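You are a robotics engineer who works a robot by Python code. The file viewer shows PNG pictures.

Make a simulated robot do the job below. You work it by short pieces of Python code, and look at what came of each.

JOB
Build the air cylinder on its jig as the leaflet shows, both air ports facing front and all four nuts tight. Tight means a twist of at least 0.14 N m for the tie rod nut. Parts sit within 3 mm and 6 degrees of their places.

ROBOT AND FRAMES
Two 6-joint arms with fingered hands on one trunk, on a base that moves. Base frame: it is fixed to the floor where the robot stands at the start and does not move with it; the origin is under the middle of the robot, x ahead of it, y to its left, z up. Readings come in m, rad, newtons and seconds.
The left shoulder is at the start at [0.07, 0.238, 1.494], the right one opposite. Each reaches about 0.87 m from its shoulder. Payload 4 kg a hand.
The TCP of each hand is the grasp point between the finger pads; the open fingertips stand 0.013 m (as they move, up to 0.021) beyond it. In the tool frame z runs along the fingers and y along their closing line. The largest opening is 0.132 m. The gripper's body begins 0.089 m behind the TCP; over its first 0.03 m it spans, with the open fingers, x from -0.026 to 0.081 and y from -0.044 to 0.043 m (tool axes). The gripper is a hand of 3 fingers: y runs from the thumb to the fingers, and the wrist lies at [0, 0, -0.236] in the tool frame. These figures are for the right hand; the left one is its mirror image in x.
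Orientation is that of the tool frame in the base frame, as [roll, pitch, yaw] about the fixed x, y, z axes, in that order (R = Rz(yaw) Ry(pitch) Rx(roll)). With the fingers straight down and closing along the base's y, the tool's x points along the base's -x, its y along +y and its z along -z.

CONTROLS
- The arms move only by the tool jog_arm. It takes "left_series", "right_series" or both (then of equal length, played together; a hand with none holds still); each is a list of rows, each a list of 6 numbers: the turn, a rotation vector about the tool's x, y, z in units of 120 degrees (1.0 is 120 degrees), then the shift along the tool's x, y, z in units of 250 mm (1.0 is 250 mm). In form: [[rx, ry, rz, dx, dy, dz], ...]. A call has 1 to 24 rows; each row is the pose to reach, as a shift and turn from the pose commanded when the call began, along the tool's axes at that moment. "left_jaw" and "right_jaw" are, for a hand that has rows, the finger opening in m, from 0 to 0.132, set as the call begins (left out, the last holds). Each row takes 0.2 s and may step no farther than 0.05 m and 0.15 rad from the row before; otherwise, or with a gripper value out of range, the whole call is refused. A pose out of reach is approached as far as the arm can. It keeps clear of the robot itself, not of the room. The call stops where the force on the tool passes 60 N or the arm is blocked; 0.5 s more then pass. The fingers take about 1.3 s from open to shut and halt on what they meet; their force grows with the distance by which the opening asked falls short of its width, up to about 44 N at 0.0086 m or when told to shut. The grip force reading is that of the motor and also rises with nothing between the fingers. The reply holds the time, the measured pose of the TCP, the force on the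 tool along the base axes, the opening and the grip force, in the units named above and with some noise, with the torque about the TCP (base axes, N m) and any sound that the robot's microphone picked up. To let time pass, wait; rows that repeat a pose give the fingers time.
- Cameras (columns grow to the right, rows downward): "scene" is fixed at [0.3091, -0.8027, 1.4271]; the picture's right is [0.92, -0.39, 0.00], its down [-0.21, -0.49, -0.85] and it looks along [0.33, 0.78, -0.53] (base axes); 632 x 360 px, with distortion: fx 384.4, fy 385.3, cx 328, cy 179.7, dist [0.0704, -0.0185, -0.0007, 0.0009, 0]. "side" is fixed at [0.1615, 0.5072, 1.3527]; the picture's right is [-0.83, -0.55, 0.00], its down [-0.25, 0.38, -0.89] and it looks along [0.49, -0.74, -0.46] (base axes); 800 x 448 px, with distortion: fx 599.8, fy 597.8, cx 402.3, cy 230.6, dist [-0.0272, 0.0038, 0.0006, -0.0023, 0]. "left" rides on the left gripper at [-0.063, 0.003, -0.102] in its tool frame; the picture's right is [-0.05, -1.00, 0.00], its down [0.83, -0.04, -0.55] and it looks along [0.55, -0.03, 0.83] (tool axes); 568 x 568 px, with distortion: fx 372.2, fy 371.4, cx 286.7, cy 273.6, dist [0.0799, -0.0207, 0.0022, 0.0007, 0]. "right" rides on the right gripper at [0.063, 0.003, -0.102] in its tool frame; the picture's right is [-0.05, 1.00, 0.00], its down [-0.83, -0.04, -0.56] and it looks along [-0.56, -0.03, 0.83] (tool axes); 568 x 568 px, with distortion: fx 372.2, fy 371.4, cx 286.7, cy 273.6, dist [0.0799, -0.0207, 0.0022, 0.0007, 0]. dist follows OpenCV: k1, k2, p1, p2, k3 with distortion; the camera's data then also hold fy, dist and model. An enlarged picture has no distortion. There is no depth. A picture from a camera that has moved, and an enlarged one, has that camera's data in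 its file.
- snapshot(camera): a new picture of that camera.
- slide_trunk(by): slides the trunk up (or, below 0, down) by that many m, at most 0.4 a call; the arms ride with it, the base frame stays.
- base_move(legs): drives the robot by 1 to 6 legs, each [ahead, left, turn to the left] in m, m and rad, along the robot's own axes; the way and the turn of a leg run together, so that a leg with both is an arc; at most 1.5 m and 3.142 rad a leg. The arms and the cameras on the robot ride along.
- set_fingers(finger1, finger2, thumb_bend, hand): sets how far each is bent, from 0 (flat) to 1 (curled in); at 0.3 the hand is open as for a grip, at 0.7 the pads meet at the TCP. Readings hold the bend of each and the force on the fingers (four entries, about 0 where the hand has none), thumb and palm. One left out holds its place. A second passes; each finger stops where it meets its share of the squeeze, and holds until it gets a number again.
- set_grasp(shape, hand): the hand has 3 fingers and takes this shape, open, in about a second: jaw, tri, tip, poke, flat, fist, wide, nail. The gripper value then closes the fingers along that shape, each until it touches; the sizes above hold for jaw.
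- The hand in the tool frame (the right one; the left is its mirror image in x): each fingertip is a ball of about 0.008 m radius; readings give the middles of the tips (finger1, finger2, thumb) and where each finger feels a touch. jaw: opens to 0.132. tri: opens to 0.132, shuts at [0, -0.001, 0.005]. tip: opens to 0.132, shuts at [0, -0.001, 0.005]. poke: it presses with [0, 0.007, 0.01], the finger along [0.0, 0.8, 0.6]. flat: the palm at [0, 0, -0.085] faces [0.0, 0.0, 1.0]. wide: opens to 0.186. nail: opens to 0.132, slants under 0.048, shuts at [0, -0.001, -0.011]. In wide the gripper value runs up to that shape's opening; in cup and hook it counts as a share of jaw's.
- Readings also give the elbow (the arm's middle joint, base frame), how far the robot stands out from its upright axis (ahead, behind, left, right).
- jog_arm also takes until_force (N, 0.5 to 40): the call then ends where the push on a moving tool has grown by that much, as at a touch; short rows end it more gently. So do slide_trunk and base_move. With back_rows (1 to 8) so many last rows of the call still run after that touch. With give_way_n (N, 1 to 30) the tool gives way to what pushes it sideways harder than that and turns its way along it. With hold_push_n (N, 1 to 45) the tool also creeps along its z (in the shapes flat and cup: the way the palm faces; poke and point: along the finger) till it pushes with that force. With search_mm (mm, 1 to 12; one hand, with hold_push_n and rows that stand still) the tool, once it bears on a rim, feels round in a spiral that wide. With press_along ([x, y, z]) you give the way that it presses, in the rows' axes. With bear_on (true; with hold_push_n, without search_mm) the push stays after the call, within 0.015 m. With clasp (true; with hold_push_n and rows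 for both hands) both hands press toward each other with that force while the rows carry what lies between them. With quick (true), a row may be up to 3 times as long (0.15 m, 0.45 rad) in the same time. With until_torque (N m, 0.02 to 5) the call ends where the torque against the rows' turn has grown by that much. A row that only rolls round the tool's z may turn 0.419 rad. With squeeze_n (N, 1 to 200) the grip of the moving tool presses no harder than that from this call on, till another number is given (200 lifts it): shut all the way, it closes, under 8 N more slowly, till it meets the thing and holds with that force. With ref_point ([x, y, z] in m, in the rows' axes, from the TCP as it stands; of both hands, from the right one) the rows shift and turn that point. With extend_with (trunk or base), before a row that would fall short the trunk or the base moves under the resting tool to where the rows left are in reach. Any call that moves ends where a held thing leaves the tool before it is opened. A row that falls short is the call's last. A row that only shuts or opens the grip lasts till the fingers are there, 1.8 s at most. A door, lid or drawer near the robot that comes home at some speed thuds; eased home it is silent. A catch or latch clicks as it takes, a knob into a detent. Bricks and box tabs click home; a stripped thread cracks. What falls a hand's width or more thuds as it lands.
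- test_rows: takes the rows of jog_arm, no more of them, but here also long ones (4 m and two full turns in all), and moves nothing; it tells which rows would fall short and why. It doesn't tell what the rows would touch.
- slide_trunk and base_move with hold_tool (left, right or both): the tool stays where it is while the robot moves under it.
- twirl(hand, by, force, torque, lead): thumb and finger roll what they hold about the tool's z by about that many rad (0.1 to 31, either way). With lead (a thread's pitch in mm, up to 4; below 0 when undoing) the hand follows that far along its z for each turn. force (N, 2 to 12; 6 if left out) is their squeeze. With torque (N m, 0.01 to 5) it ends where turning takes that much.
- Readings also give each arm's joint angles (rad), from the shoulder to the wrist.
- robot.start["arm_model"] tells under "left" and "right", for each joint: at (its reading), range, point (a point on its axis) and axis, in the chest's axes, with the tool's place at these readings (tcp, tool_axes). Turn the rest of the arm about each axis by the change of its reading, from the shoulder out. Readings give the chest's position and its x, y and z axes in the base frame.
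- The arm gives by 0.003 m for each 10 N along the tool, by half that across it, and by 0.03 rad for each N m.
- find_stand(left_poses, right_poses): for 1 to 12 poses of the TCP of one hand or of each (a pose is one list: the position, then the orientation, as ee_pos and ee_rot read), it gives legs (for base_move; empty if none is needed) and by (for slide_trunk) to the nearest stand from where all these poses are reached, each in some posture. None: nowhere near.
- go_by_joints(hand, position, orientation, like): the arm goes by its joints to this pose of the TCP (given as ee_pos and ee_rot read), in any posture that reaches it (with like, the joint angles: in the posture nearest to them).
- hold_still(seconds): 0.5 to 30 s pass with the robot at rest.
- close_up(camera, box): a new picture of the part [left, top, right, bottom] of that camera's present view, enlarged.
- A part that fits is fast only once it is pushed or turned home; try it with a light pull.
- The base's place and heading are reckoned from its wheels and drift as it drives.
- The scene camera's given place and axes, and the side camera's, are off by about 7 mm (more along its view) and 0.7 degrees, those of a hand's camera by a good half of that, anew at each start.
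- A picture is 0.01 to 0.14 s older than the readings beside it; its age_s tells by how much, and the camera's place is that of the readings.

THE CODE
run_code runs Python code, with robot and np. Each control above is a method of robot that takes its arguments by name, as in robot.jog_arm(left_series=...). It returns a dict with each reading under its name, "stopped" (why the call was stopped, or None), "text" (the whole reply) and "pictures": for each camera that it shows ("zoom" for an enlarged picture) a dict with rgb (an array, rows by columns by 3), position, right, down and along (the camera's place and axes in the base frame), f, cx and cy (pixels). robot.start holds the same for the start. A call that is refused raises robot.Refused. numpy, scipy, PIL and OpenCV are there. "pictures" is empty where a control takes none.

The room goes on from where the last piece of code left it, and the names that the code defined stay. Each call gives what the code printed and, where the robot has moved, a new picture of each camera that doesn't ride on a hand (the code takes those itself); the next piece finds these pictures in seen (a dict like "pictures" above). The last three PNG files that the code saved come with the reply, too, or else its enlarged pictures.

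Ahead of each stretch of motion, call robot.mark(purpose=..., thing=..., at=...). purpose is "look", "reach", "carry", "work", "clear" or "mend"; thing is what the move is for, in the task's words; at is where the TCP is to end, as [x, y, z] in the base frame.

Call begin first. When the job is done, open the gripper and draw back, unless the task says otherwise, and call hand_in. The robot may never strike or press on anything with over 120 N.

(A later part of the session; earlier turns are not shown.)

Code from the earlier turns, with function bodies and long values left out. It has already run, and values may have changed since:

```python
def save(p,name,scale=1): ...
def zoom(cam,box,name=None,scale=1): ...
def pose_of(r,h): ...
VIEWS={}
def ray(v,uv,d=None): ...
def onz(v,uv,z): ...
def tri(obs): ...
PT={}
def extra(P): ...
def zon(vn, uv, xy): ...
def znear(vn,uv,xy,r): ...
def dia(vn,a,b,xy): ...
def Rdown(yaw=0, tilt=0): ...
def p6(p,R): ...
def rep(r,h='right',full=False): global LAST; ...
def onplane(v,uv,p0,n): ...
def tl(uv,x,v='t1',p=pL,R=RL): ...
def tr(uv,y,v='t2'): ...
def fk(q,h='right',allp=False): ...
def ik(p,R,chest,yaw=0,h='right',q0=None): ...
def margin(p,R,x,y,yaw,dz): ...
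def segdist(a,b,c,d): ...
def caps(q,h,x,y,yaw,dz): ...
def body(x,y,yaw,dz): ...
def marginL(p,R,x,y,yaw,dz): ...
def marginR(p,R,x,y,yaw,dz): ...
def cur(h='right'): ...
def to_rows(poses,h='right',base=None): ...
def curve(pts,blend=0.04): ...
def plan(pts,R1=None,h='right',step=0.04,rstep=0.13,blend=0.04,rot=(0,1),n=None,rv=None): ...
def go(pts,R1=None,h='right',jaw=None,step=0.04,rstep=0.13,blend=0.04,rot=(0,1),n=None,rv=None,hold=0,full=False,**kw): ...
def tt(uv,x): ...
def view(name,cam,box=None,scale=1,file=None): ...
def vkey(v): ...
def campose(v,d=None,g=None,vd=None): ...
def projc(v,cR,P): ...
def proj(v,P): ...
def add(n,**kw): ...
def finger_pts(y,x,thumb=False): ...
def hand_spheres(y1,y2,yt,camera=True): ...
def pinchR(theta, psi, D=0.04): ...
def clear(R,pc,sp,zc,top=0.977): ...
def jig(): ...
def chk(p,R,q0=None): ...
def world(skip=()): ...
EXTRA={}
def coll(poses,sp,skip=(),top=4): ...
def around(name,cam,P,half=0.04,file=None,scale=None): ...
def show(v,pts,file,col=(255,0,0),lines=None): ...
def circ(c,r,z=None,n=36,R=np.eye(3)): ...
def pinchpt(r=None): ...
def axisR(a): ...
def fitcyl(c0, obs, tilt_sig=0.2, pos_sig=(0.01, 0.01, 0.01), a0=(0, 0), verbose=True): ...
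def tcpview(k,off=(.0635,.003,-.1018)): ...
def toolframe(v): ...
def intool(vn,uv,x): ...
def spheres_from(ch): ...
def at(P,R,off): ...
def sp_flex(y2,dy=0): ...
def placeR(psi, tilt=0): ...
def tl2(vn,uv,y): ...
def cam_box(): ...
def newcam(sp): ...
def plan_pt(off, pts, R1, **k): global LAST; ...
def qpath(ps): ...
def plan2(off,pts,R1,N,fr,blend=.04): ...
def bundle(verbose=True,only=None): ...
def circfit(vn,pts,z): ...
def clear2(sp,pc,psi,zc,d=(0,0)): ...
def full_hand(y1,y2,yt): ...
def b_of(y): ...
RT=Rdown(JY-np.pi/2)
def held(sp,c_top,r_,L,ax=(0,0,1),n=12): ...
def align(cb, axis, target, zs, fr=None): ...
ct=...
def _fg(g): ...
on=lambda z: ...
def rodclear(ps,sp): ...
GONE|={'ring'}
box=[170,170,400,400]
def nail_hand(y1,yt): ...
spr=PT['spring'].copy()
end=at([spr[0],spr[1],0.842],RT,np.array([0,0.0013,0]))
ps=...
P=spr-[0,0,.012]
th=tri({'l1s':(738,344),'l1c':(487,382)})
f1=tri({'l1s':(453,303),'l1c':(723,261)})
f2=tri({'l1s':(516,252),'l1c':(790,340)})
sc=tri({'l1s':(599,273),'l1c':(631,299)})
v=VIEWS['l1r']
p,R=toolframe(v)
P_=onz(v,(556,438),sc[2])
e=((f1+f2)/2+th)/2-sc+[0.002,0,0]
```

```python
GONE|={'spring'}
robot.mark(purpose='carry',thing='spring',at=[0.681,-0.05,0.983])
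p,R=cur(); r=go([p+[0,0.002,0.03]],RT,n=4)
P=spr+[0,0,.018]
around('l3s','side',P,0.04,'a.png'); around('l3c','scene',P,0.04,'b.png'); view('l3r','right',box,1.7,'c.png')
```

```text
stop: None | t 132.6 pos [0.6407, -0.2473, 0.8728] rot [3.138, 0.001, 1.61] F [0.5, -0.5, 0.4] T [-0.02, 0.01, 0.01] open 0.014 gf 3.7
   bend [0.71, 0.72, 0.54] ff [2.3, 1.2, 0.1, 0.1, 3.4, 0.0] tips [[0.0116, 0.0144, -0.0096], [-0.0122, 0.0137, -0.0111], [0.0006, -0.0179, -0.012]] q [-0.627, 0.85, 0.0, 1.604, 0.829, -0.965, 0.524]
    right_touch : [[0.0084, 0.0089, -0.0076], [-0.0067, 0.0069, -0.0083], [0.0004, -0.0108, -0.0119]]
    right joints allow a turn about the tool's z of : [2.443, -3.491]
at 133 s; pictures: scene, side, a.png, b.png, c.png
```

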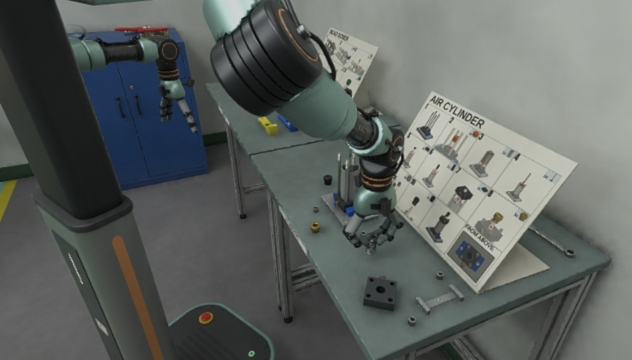

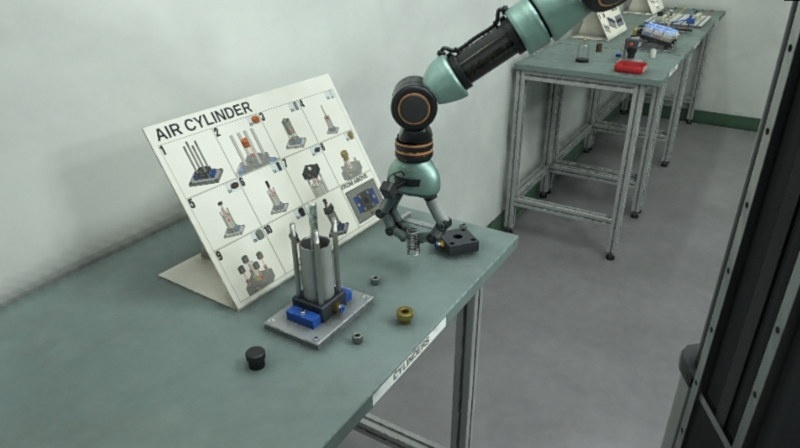

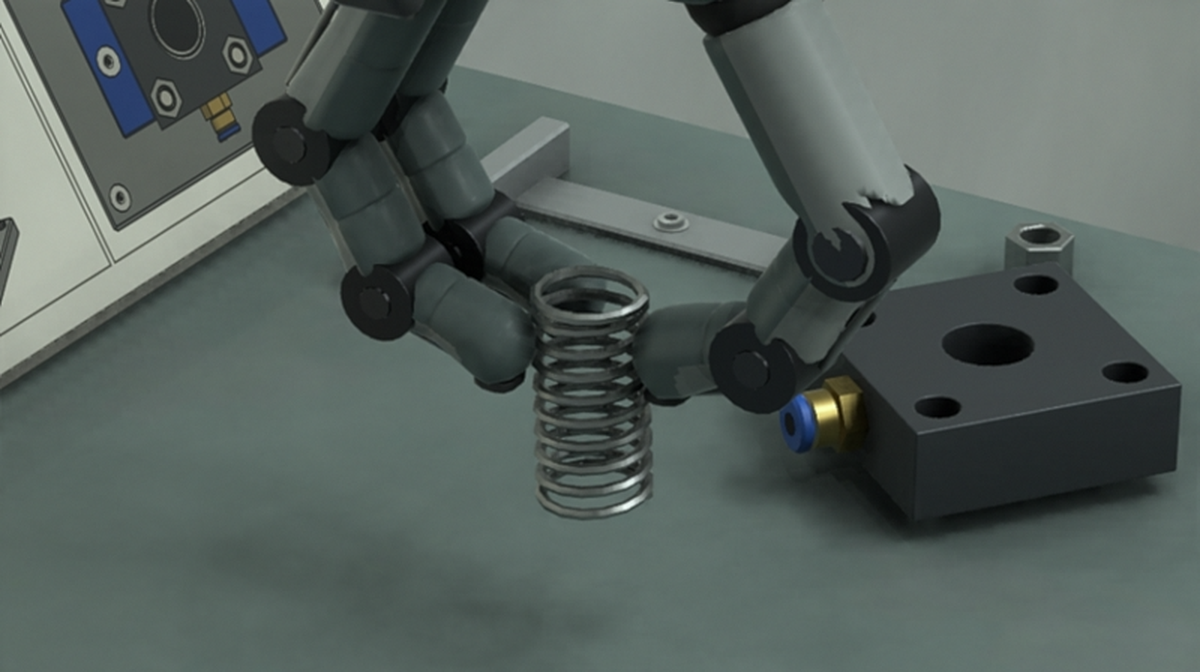

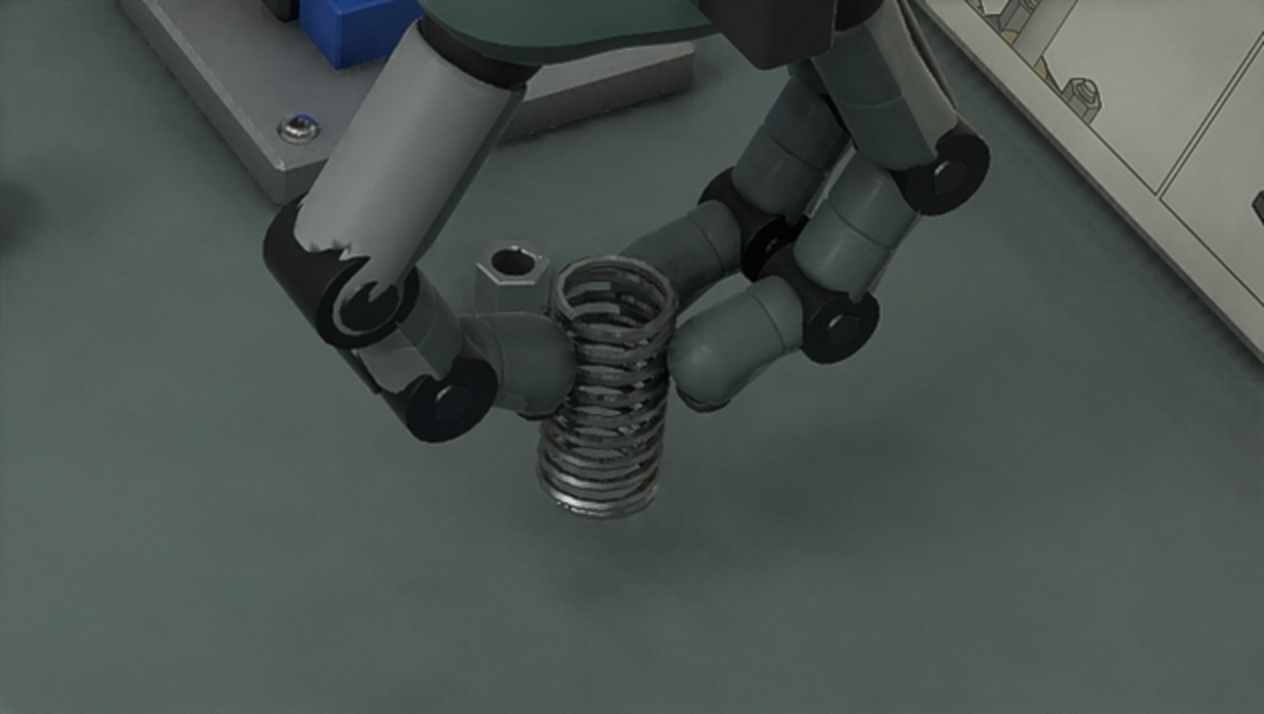

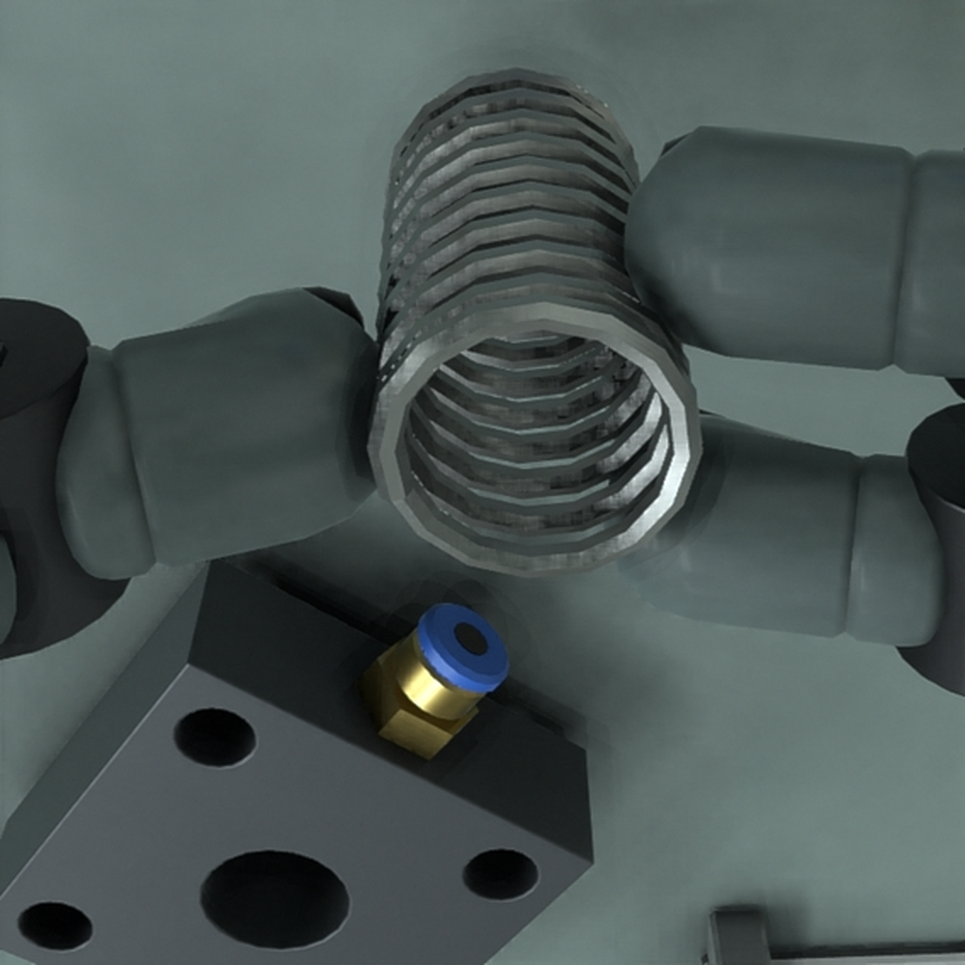

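```python
sp=held(nail_hand(14,18),[0.001,-0.001,-0.018],0.0112,0.043)
p,R=cur(); end=np.array([0.6822,-0.0505,1.039])
ps=plan([[0.645,-0.21,0.93],[0.66,-0.13,1.025],[0.678,-0.075,1.048],end],RT,step=0.03,blend=0.035)
qpath(ps); c=coll(ps,sp); print(len(ps))
t_=robot.test_rows(right_series=to_rows(ps))['text']; print(t_)
assert c>4 and t_.startswith('every')
r=rep(robot.jog_arm(right_series=to_rows(ps)))
P=np.array([0.68,-0.049,1.02])
around('m1s','side',P,0.045,'a.png'); around('m1c','scene',P,0.045,'b.png'); view('m1r','right',[170,130,400,360],1.7,'c.png')
```

```text
q min [-0.69  0.59  0.    1.64  0.6  -1.8   0.55  0.  ] max [-0.18  1.13  0.    2.11  0.91 -0.98  0.97  0.  ] max step [0.13 0.17 0.   0.1  0.11 0.18 0.1  0.  ]
clearance [('prodJ', (8.3, 'held', 10)), ('tr_mm', (36.2, 'held', 8)), ('tr_pm', (37.6, 'held', 10)), ('tr_pp', (38.0, 'held', 10))]
11
every row is in reach
right fingertips at the last pose, as now bent (base frame): [[0.696, -0.038, 1.049], [0.695, -0.062, 1.05], [0.664, -0.051, 1.051]]
stop: None | t 135.3 pos [0.6833, -0.0517, 1.0403] rot [-3.131, -0.003, 1.611] F [-0.2, -0.1, -0.3] T [0.01, 0.0, -0.02] open 0.0139 gf 4.8
   bend [0.72, 0.73, 0.54] ff [3.5, 1.3, 0.1, 0.1, 4.5, 0.0] tips [[0.0117, 0.0135, -0.0118], [-0.0115, 0.0118, -0.0111], [0.0, -0.019, -0.0117]] q [-0.188, 0.607, 0.0, 2.075, 0.62, -1.803, 0.78]
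    right_touch : [[0.0079, 0.0093, -0.0077], [-0.0073, 0.0071, -0.0087], [0.0006, -0.0123, -0.0121]]
    right joints allow a turn about the tool's z of : [2.094, -3.665]
at 135 s; pictures: scene, side, a.png, b.png, c.png
```

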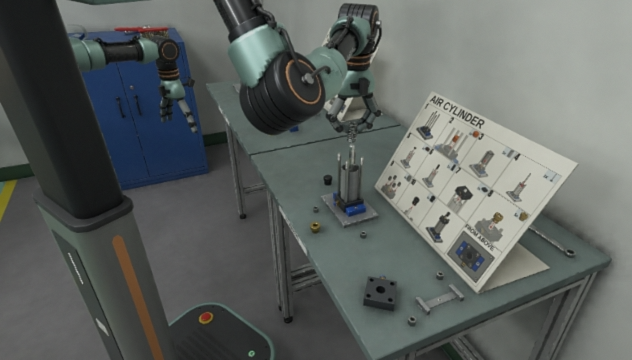

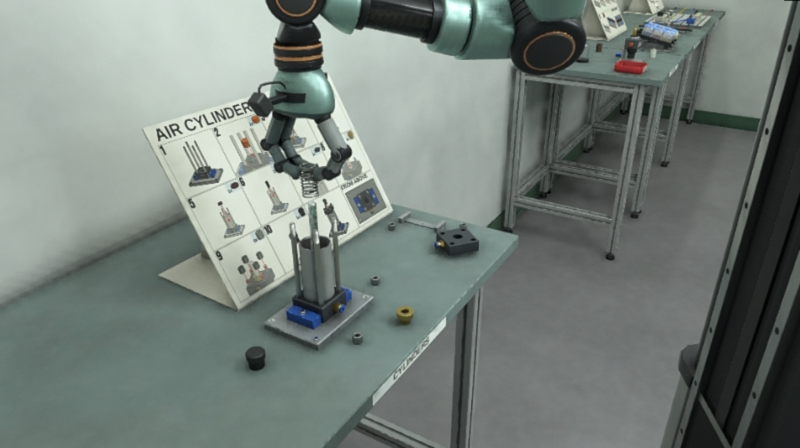

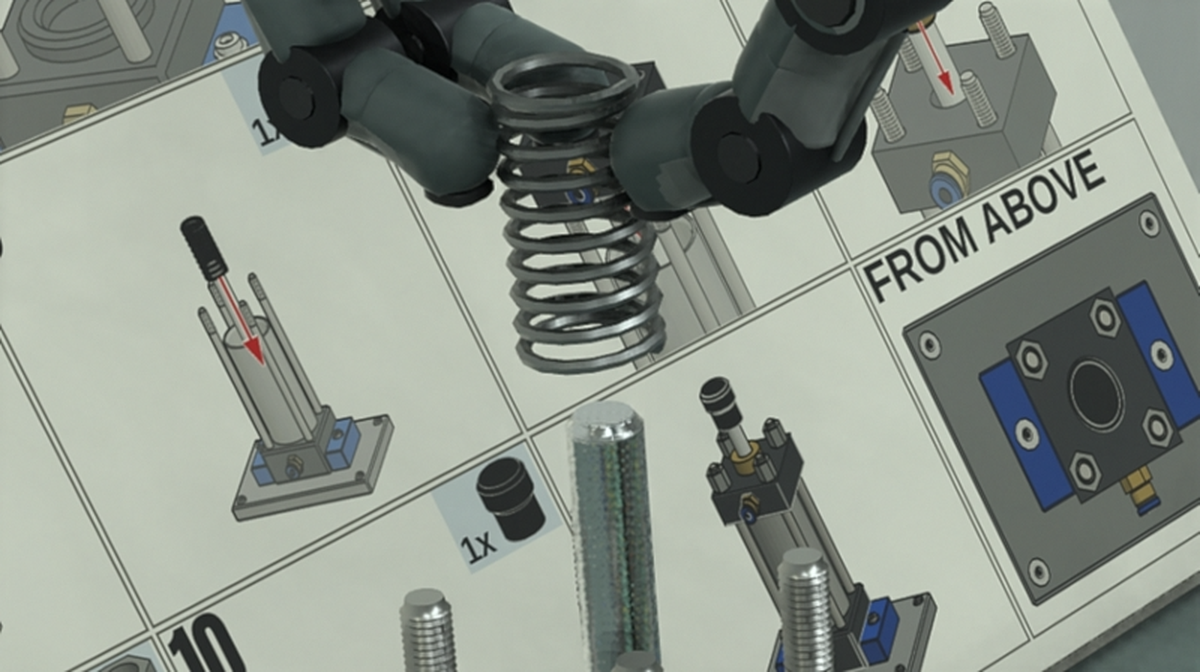

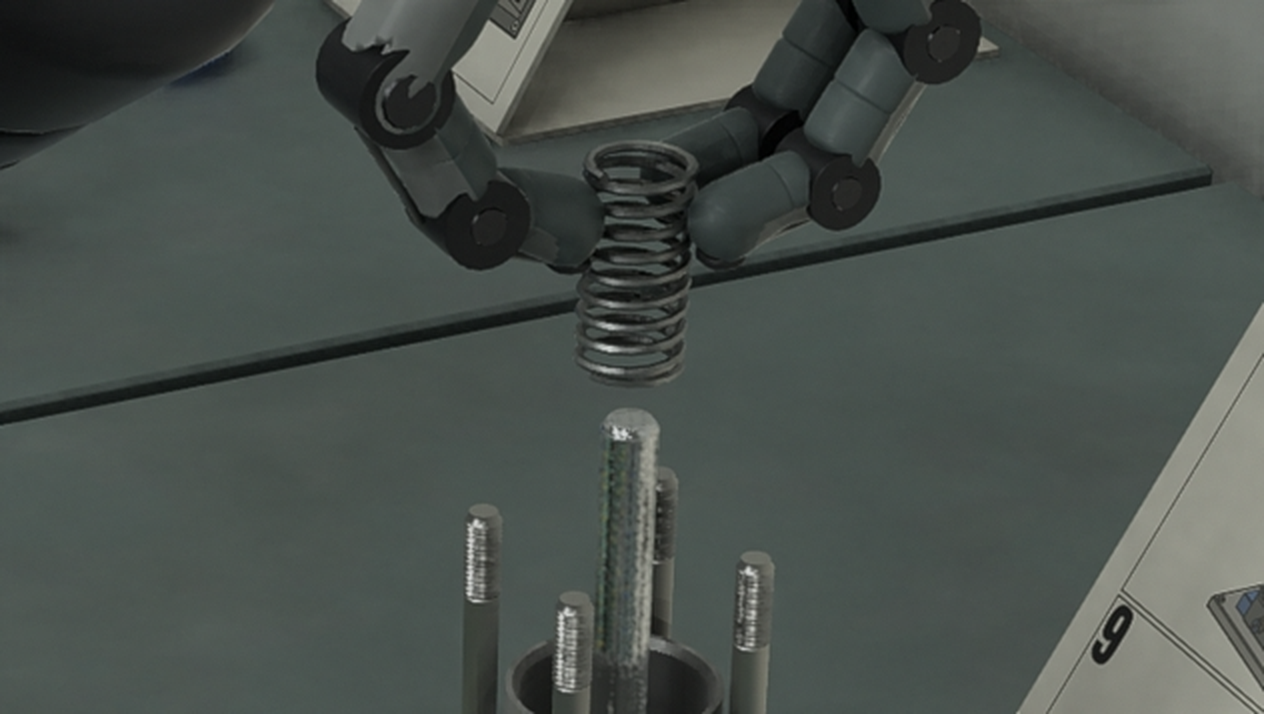

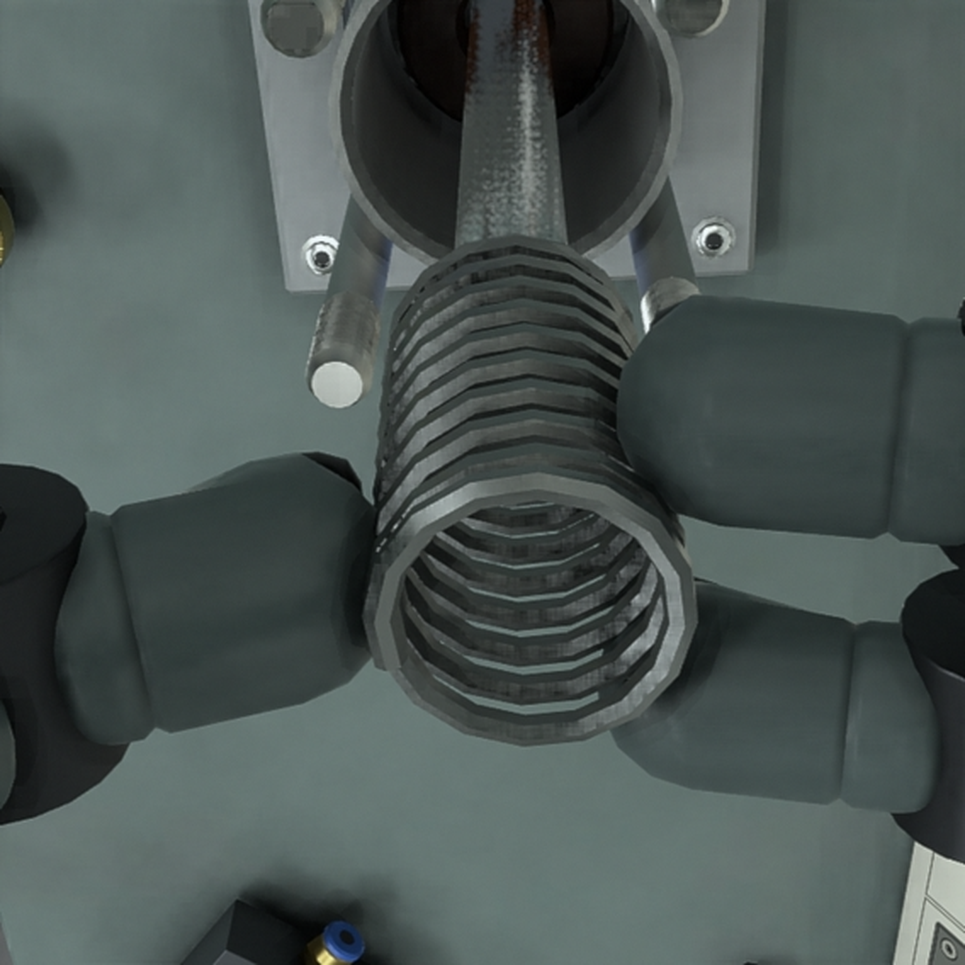

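```python
sb=tri({'m1s':(591,343),'m1c':(631,360)}); st=tri({'m1s':(566,82),'m1c':(641,166)}); rt=tri({'m1s':(605,412),'m1c':(631,418)})
print(sb,st,rt)
dlt=rt[:2]-(sb[:2]+st[:2])/2; print(dlt)
p,R=cur(); d0=np.r_[dlt,0]
zs=[0.003,0.008,0.014,0.02]+list(np.linspace(0.026,p[2]-0.982,6))
ps=[(p+d0+[0,0,-z],R) for z in zs]
assert np.linalg.norm(dlt)<0.004
r=rep(robot.jog_arm(right_series=to_rows(ps),until_force=2))
P=np.array([0.68,-0.049,0.985])
around('m2s','side',P,0.045,'a.png'); around('m2c','scene',P,0.045,'b.png'); view('m2r','right',[170,130,400,360],1.7,'c.png')
```

```text
[ 0.6811 -0.0487  1.0182] [ 0.6818 -0.0485  1.0601] [ 0.6808 -0.0503  1.0062]
[-0.0006 -0.0017]
stop: None | t 138.2 pos [0.6821, -0.0513, 0.9818] rot [-3.133, -0.003, 1.611] F [0.0, -0.1, -0.7] T [0.01, 0.03, 0.01] open 0.0139 gf 4.6
   bend [0.72, 0.73, 0.54] ff [3.6, 1.5, 0.0, 0.0, 4.5, 0.0] tips [[0.0117, 0.0135, -0.0118], [-0.0115, 0.0118, -0.0111], [0.0, -0.019, -0.0117]] q [-0.213, 0.485, 0.0, 1.932, 0.482, -1.682, 0.658]
    right_touch : [[0.0082, 0.0093, -0.0072], [-0.0075, 0.0067, -0.0087], [0.0015, -0.0123, -0.0119]]
    right joints allow a turn about the tool's z of : [2.269, -3.665]
at 138 s; pictures: scene, side, a.png, b.png, c.png
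```

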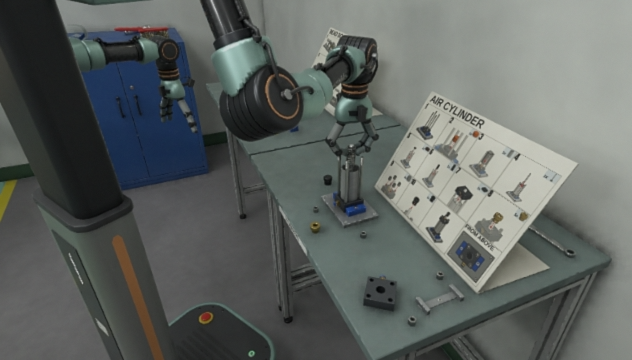

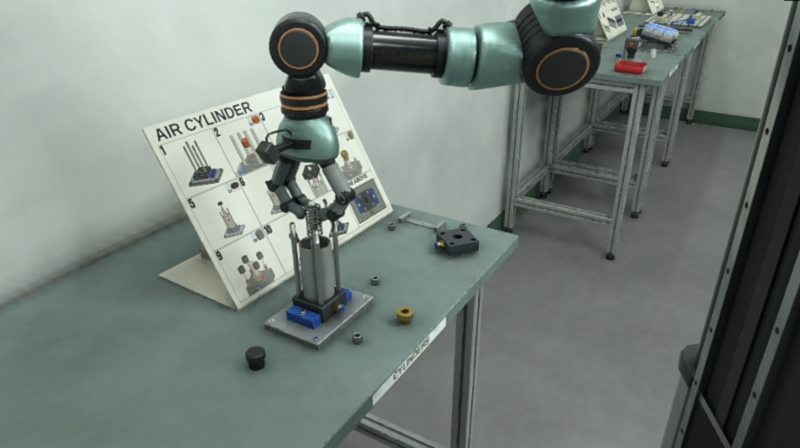

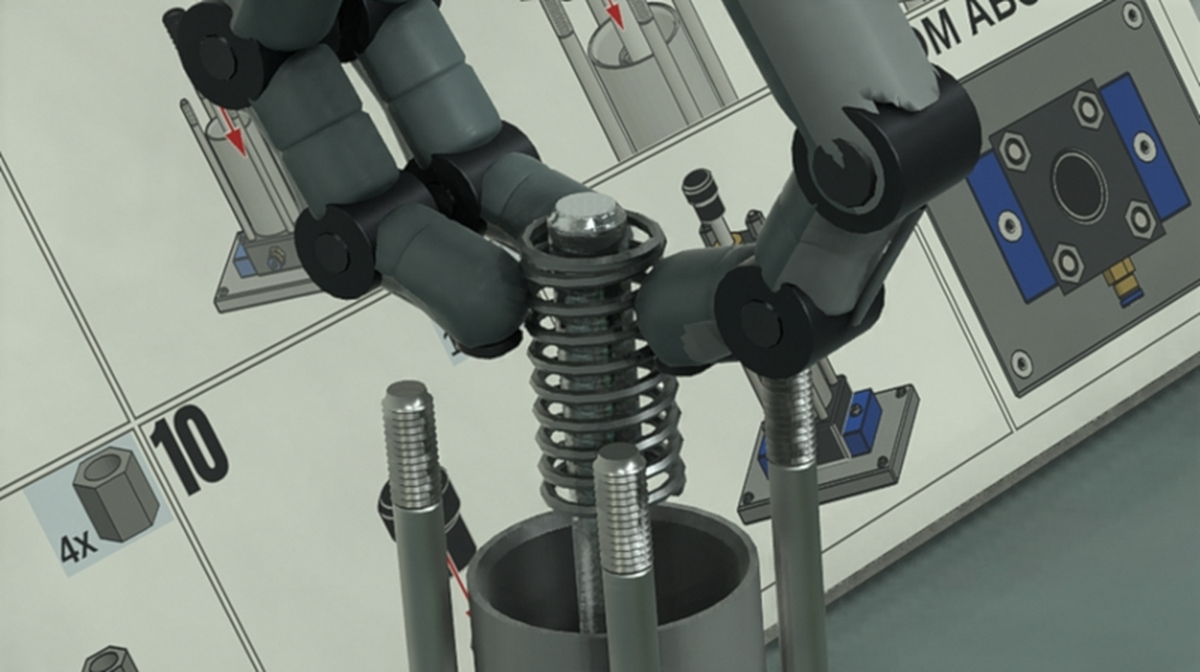

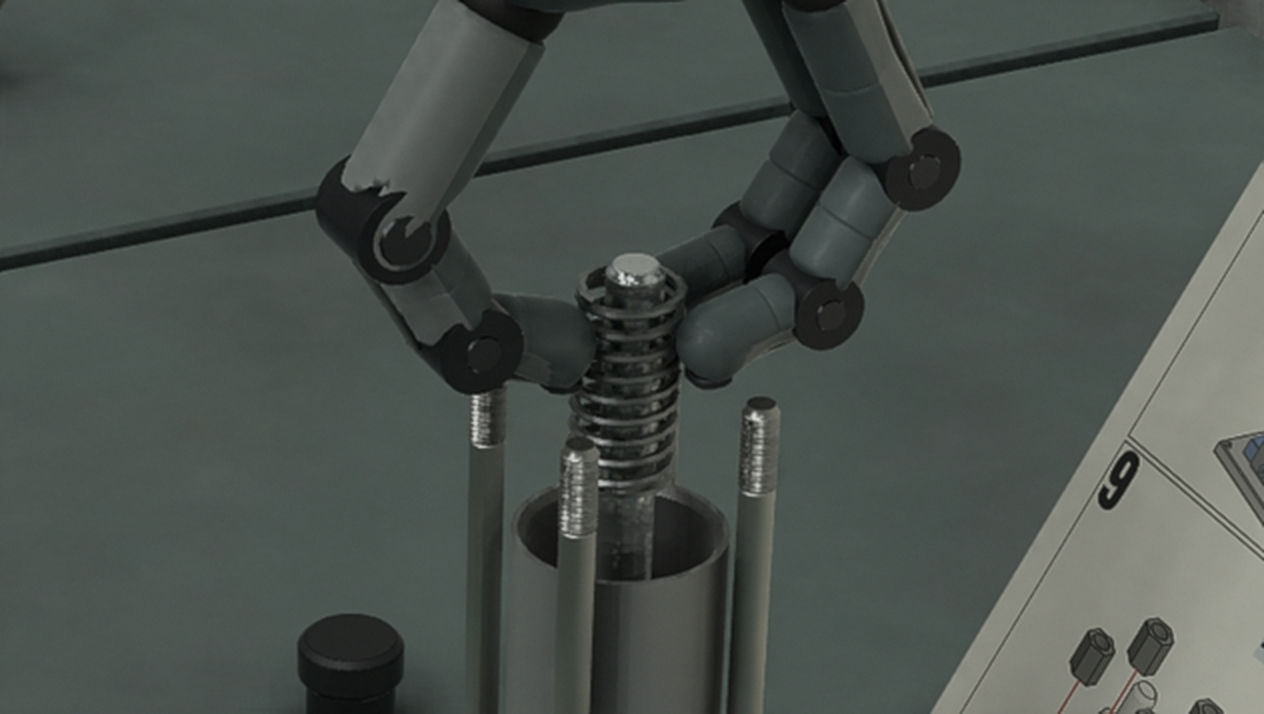

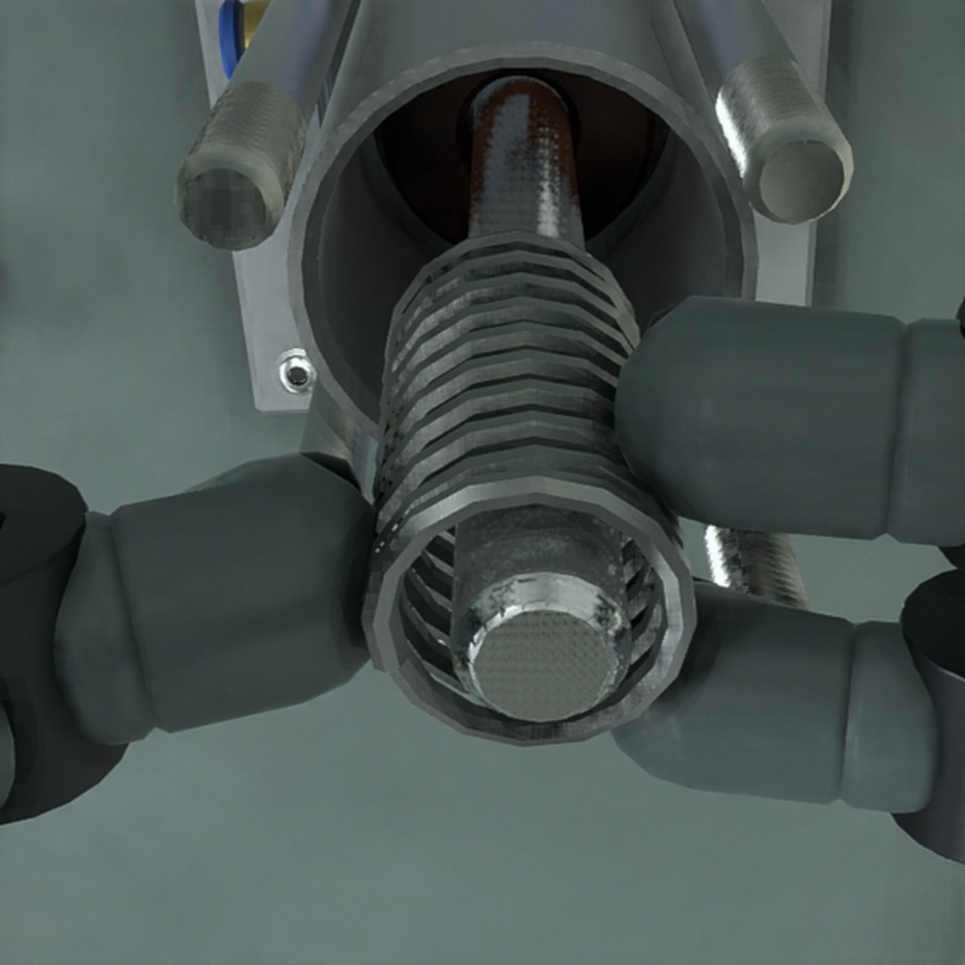

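```python
robot.mark(purpose='clear',thing='spring',at=[0.682,-0.051,0.982])
r=rep(robot.jog_arm(right_series=[[0]*6],right_jaw=0.04))
around('m3s','side',[0.68,-0.049,0.96],0.04,'a.png'); around('m3c','scene',[0.68,-0.049,0.96],0.04,'b.png'); around('m3r','right',[0.68,-0.049,0.94],0.04,'c.png')
show('m3r',[],'c.png',lines=[circ([0.6805,-0.05,0.936],0.011),circ([*ct[:2],0.9439],0.0227)])
```

```text
stop: None | t 140.3 pos [0.6804, -0.0522, 0.9799] rot [-3.133, -0.003, 1.611] F [-0.4, -0.5, -0.1] T [-0.03, 0.0, 0.01] open 0.0392 gf 0.1
   bend [0.62, 0.62, 0.46] ff [0.0, 0.0, 0.0, 0.1, 0.1, 0.0] tips [[0.0122, 0.0278, -0.0115], [-0.0121, 0.0281, -0.0116], [0.0005, -0.029, -0.0118]] q [-0.215, 0.485, 0.0, 1.93, 0.48, -1.681, 0.658]
    left_mean force : [0.02, 0.13, 0.04]
    right_mean force : [0.11, -0.08, 0.13]
    right joints allow a turn about the tool's z of : [2.269, -3.665]
at 140 s; pictures: scene, side, a.png, b.png, c.png
```

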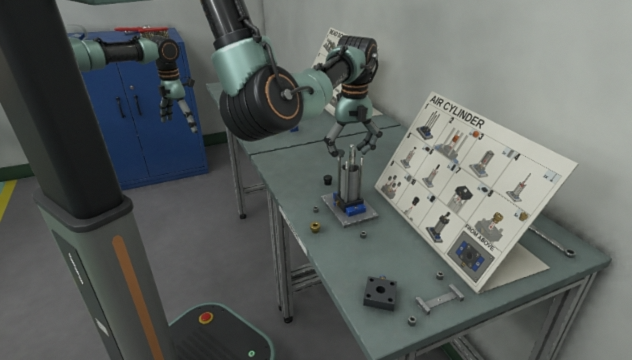

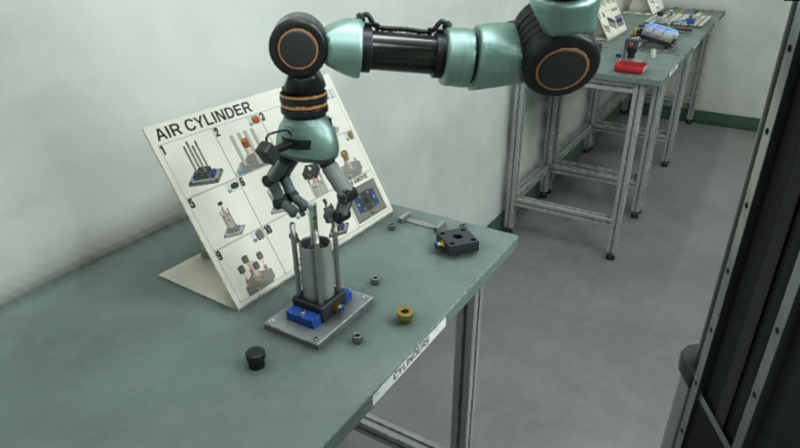

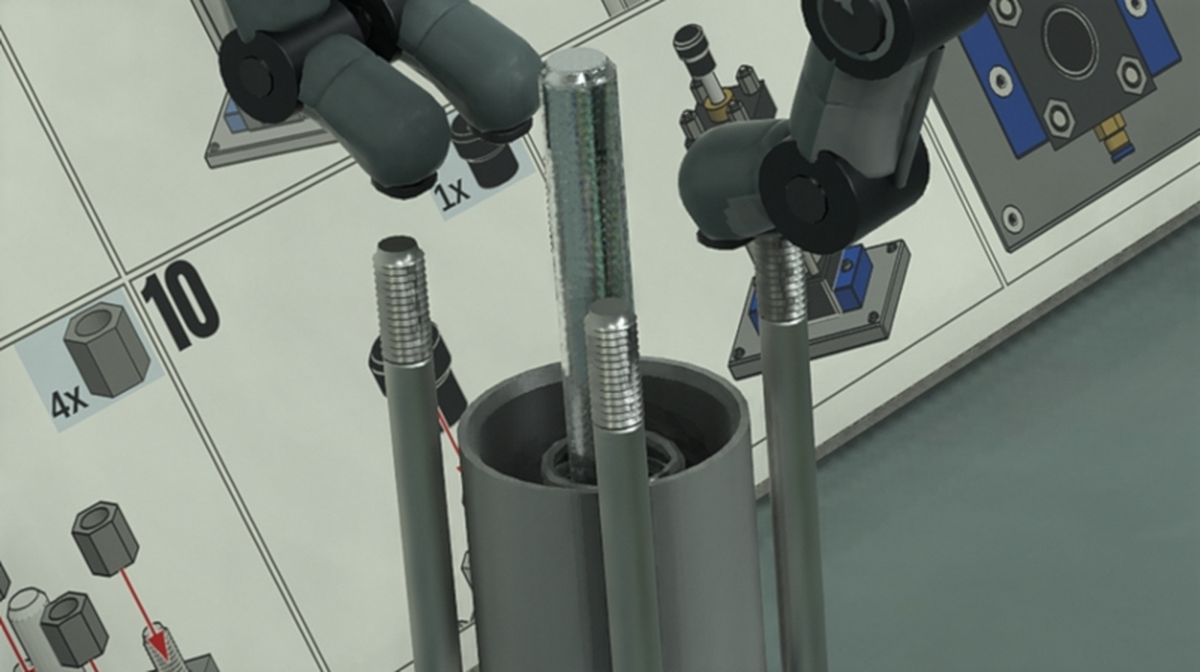

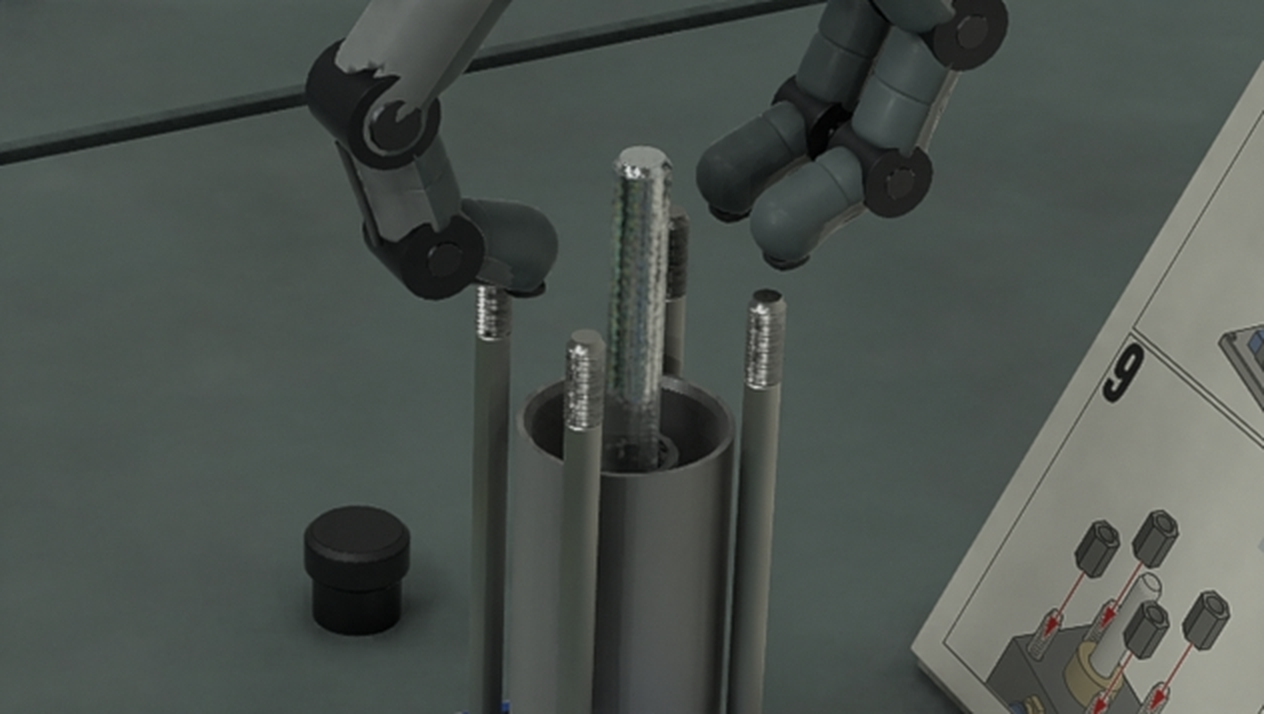

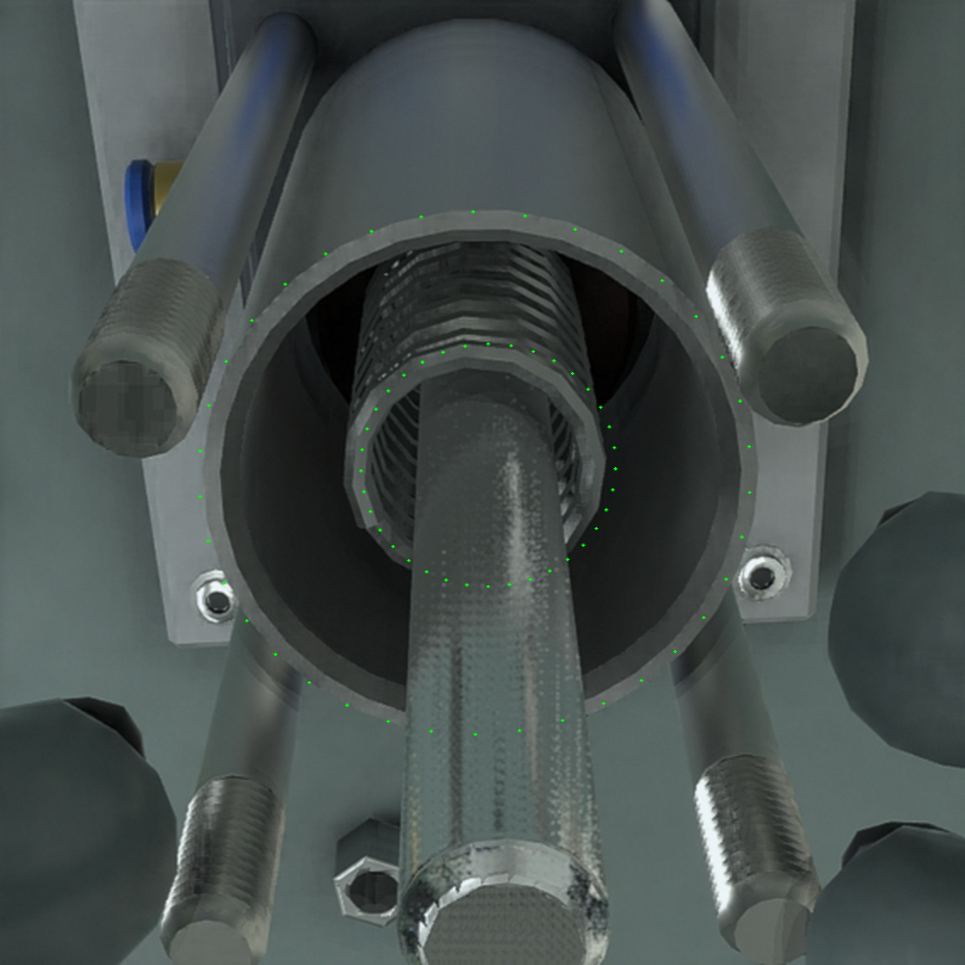

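```python
capc=PT['cap_c'].copy()
around('n0s','side',capc+[0.03,-0.02,-.01],0.06,'a.png'); around('n0c','scene',capc+[0.03,-0.02,-.01],0.06,'b.png')
H4=np.array([PT['cap_%d'%i] for i in (1,2,3,4)]); ang=np.mean([(np.arctan2(*(H4[i]-H4.mean(0))[1::-1])-np.radians(45-90*i)+np.pi)%(2*np.pi)-np.pi for i in range(4)]); print(np.degrees(ang),H4.mean(0),np.linalg.norm(H4-H4.mean(0),axis=1))
print([k for k in robot.start]); print(robot.start['text'][-1500:])
```

```text
53.94577879721598 [ 0.6086 -0.3456  0.8438] [0.0291 0.0291 0.0291 0.0291]
['stopped', 'text', 'clock', 'left_ee_pos', 'left_ee_rot', 'left_force', 'left_ft_torque', 'left_opening', 'left_grasp_force', 'left_shape', 'left_bend', 'left_finger forces', 'left_fingertips', 'left_joint angles', 'left_elbow', 'right_ee_pos', 'right_ee_rot', 'right_force', 'right_ft_torque', 'right_opening', 'right_grasp_force', 'right_shape', 'right_bend', 'right_finger forces', 'right_fingertips', 'right_joint angles', 'right_elbow', 'trunk travel left (down, up)', 'robot x, y, heading', 'stands out', 'chest position', 'chest axes', 'pictures', 'arm_model']
clock: 0.0
left_ee_pos: [0.6063, 0.1671, 1.1495]
left_ee_rot: [-3.141, 0.0, 3.141]
left_force: [0.4, 0.0, 0.6]
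left_ft_torque: [0.01, -0.01, 0.02]
left_opening: 0.1321
left_grasp_force: 0.0
left_shape: jaw
left_bend: [0.3, 0.3, 0.3]
left_finger forces: [0.1, 0.0, 0.1, 0.0, 0.0, 0.1]
left_fingertips: [[-0.012, 0.074, 0.0052], [0.0118, 0.0739, 0.0054], [-0.0001, -0.0751, 0.0041]]
left_joint angles: [0.737, -0.159, 0.0, 1.269, -0.129, -2.009, 1.623]
left_elbow: [0.3059, 0.1917, 1.2825]
right_ee_pos: [0.367, -0.258, 0.9856]
right_ee_rot: [3.141, -0.003, 3.14]
right_force: [-0.1, 0.3, 0.5]
right_ft_torque: [0.01, 0.02, 0.0]
right_opening: 0.1315
right_grasp_force: 0.0
right_shape: jaw
right_bend: [0.3, 0.3, 0.3]
right_finger forces: [0.1, 0.0, 0.0, 0.0, 0.1, 0.1]
right_fingertips: [[0.012, 0.0745, 0.005], [-0.0124, 0.074, 0.005], [-0.0004, -0.0747, 0.0036]]
right_joint angles: [-0.152, 0.089, 0.0, 1.976, 0.091, -1.82, -1.534]
right_elbow: [0.0526, -0.2651, 1.1732]
trunk travel left (down, up): [-0.94, 0.0]
robot x, y, heading: [-0.0007, -0.0006, 0.001]
stands out: [0.693, 0.235, 0.3, 0.344]
chest position: [0.0037, 0.0004, 1.4947]
chest axes: [[1.0, 0.0, -0.0024], [0.0, 1.0, 0.0003], [0.0024, -0.0003, 1.0]]
at 140 s; pictures: a.png, b.png
```

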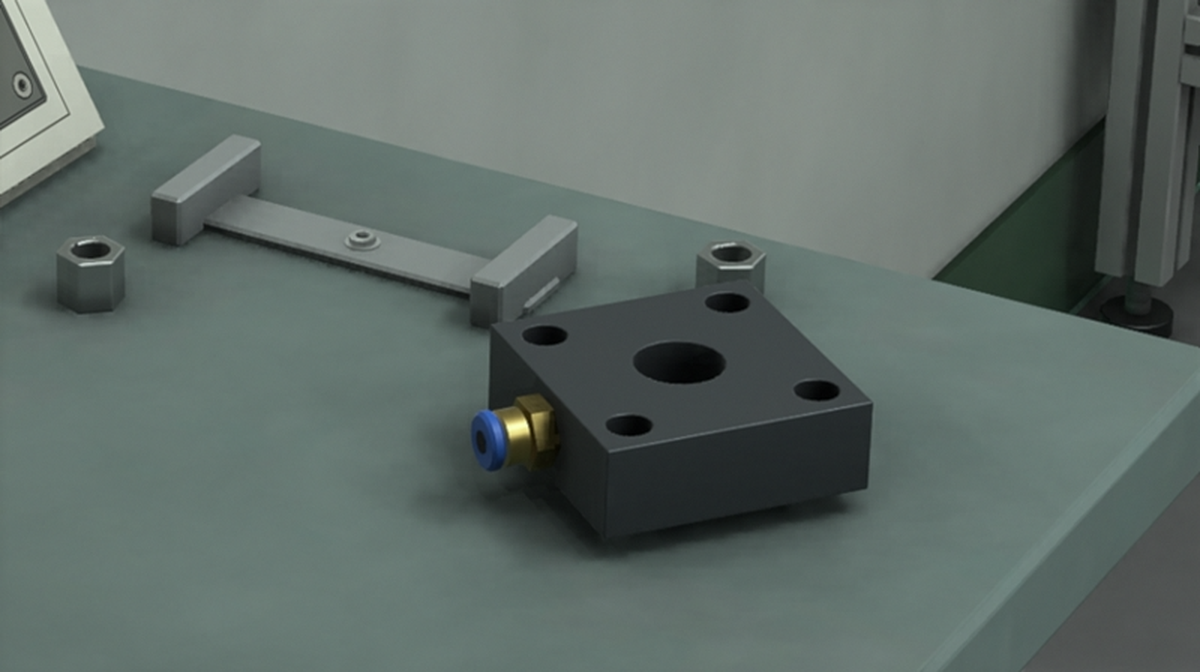

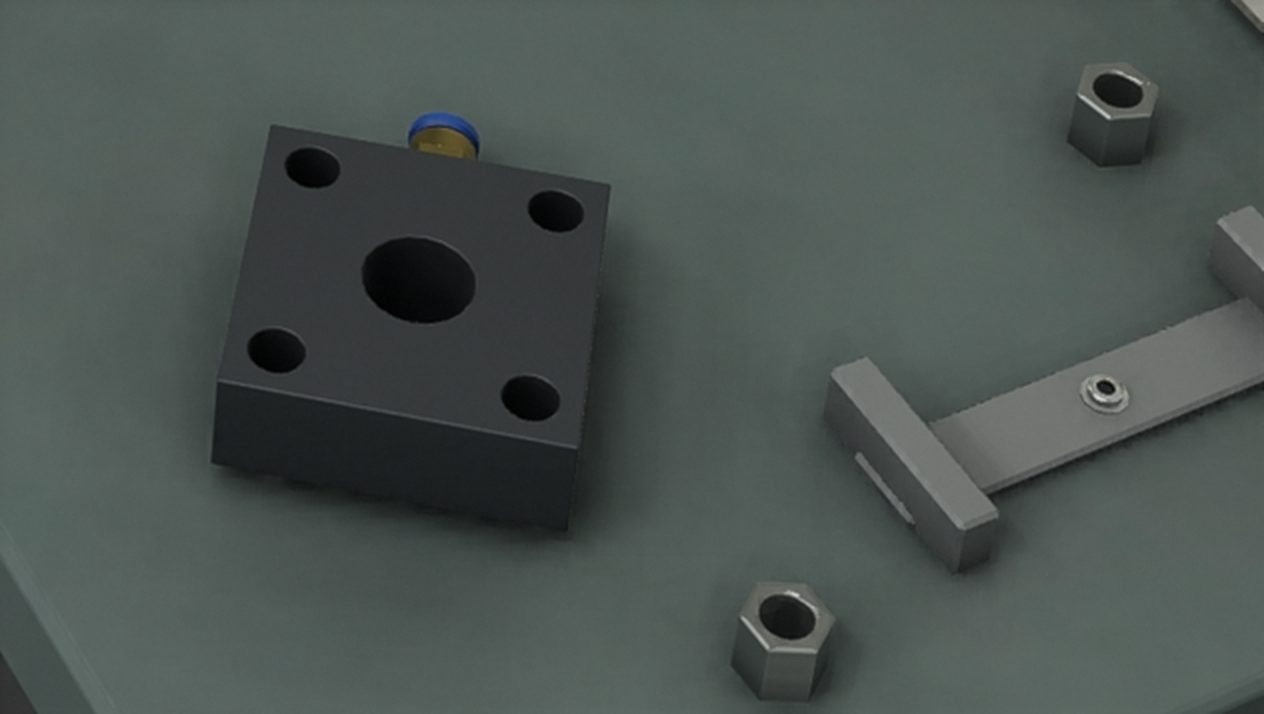

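```python
hc=[onz(VIEWS['n0c'],u,0.831) for u in [(832,370),(866,358),(996,515),(962,528),(1220,220),(1252,207)]]; print(np.array(hc))
for i,t in enumerate(np.linspace(0,1,6)):
    q=(hc[0]+hc[1])/2*(1-t)+t*(hc[2]+hc[3])/2; EXTRA['holdA%d'%i]=(q[:2],.005,0.8315)
    q=(hc[4]+hc[5])/2+t*((hc[2]+hc[3])/2-(hc[0]+hc[1])/2); EXTRA['holdB%d'%i]=(q[:2],.005,0.8315)
Rc=Rdown(ang-np.pi)
p,R=cur(); hov=np.array([capc[0],capc[1],0.872])
ps=plan([p+[0,-0.008,0.019],[0.67,-0.11,0.997],[0.635,-0.24,0.915],hov],Rc,step=0.038,blend=0.03,rot=(0.25,0.95))
qpath(ps); c=coll(ps,nail_hand(28,29)); print(len(ps)); t_=robot.test_rows(right_series=to_rows(ps))['text']; print(t_)
assert c>3 and t_.startswith('every')
robot.mark(purpose='reach',thing='head cap',at=[float(capc[0]),float(capc[1]),0.839])
r=rep(robot.jog_arm(right_series=to_rows(ps)))
r=rep(robot.set_grasp(shape='tip',hand='right'))
around('n1s','side',capc+[0,0,.015],0.06,'a.png'); around('n1c','scene',capc+[0,0,.015],0.06,'b.png'); around('n1r','right',capc,0.06,'c.png')
```

```text
[[ 0.6692 -0.379   0.831 ]
 [ 0.6758 -0.379   0.831 ]
 [ 0.677  -0.4143  0.831 ]
 [ 0.6704 -0.4143  0.831 ]
 [ 0.7494 -0.3764  0.831 ]
 [ 0.7563 -0.376   0.831 ]]
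q min [-0.85  0.54  0.    1.47  0.54 -1.68  0.68  0.  ] max [-0.23  1.06  0.    1.99  1.14 -0.67  1.11  0.  ] max step [0.12 0.16 0.   0.09 0.12 0.16 0.09 0.  ]
clearance [('tr_pm', (4.8, 'f2nail', 0)), ('tr_pp', (10.6, 'f1nail', 0)), ('tr_mm', (11.2, 'thnail', 0)), ('prodJ', (11.2, 'f1', 1))]
11
every row is in reach
right fingertips at the last pose, as now bent (base frame): [[0.64, -0.352, 0.884], [0.626, -0.372, 0.884], [0.587, -0.329, 0.885]]
stop: None | t 143.5 pos [0.6102, -0.3473, 0.8726] rot [3.139, -0.002, 0.942] F [0.0, 0.6, 0.9] T [-0.01, 0.0, 0.0] open 0.0395 gf 0.0
   bend [0.62, 0.62, 0.46] ff [0.1, 0.0, 0.0, 0.0, 0.1, 0.1] tips [[0.0122, 0.0278, -0.0115], [-0.0121, 0.0281, -0.0116], [0.0005, -0.029, -0.0118]] q [-0.878, 1.042, 0.0, 1.484, 1.134, -0.649, 1.038]
    right joints allow a turn about the tool's z of : [1.92, -4.014]
stop: None | t 144.4 pos [0.6101, -0.3471, 0.8725] rot [3.139, -0.002, 0.942] F [0.4, -0.8, 0.2] T [-0.01, -0.01, -0.03] open 0.1259 gf 0.0
   bend [0.32, 0.32, 0.32] ff [0.0, 0.1, 0.0, 0.0, 0.1, 0.1] tips [[0.0123, 0.0701, 0.0055], [-0.0117, 0.0711, 0.0058], [0.0002, -0.0738, 0.0032]] q [-0.878, 1.042, 0.0, 1.484, 1.134, -0.649, 1.038]
at 144 s; pictures: scene, side, a.png, b.png, c.png
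```

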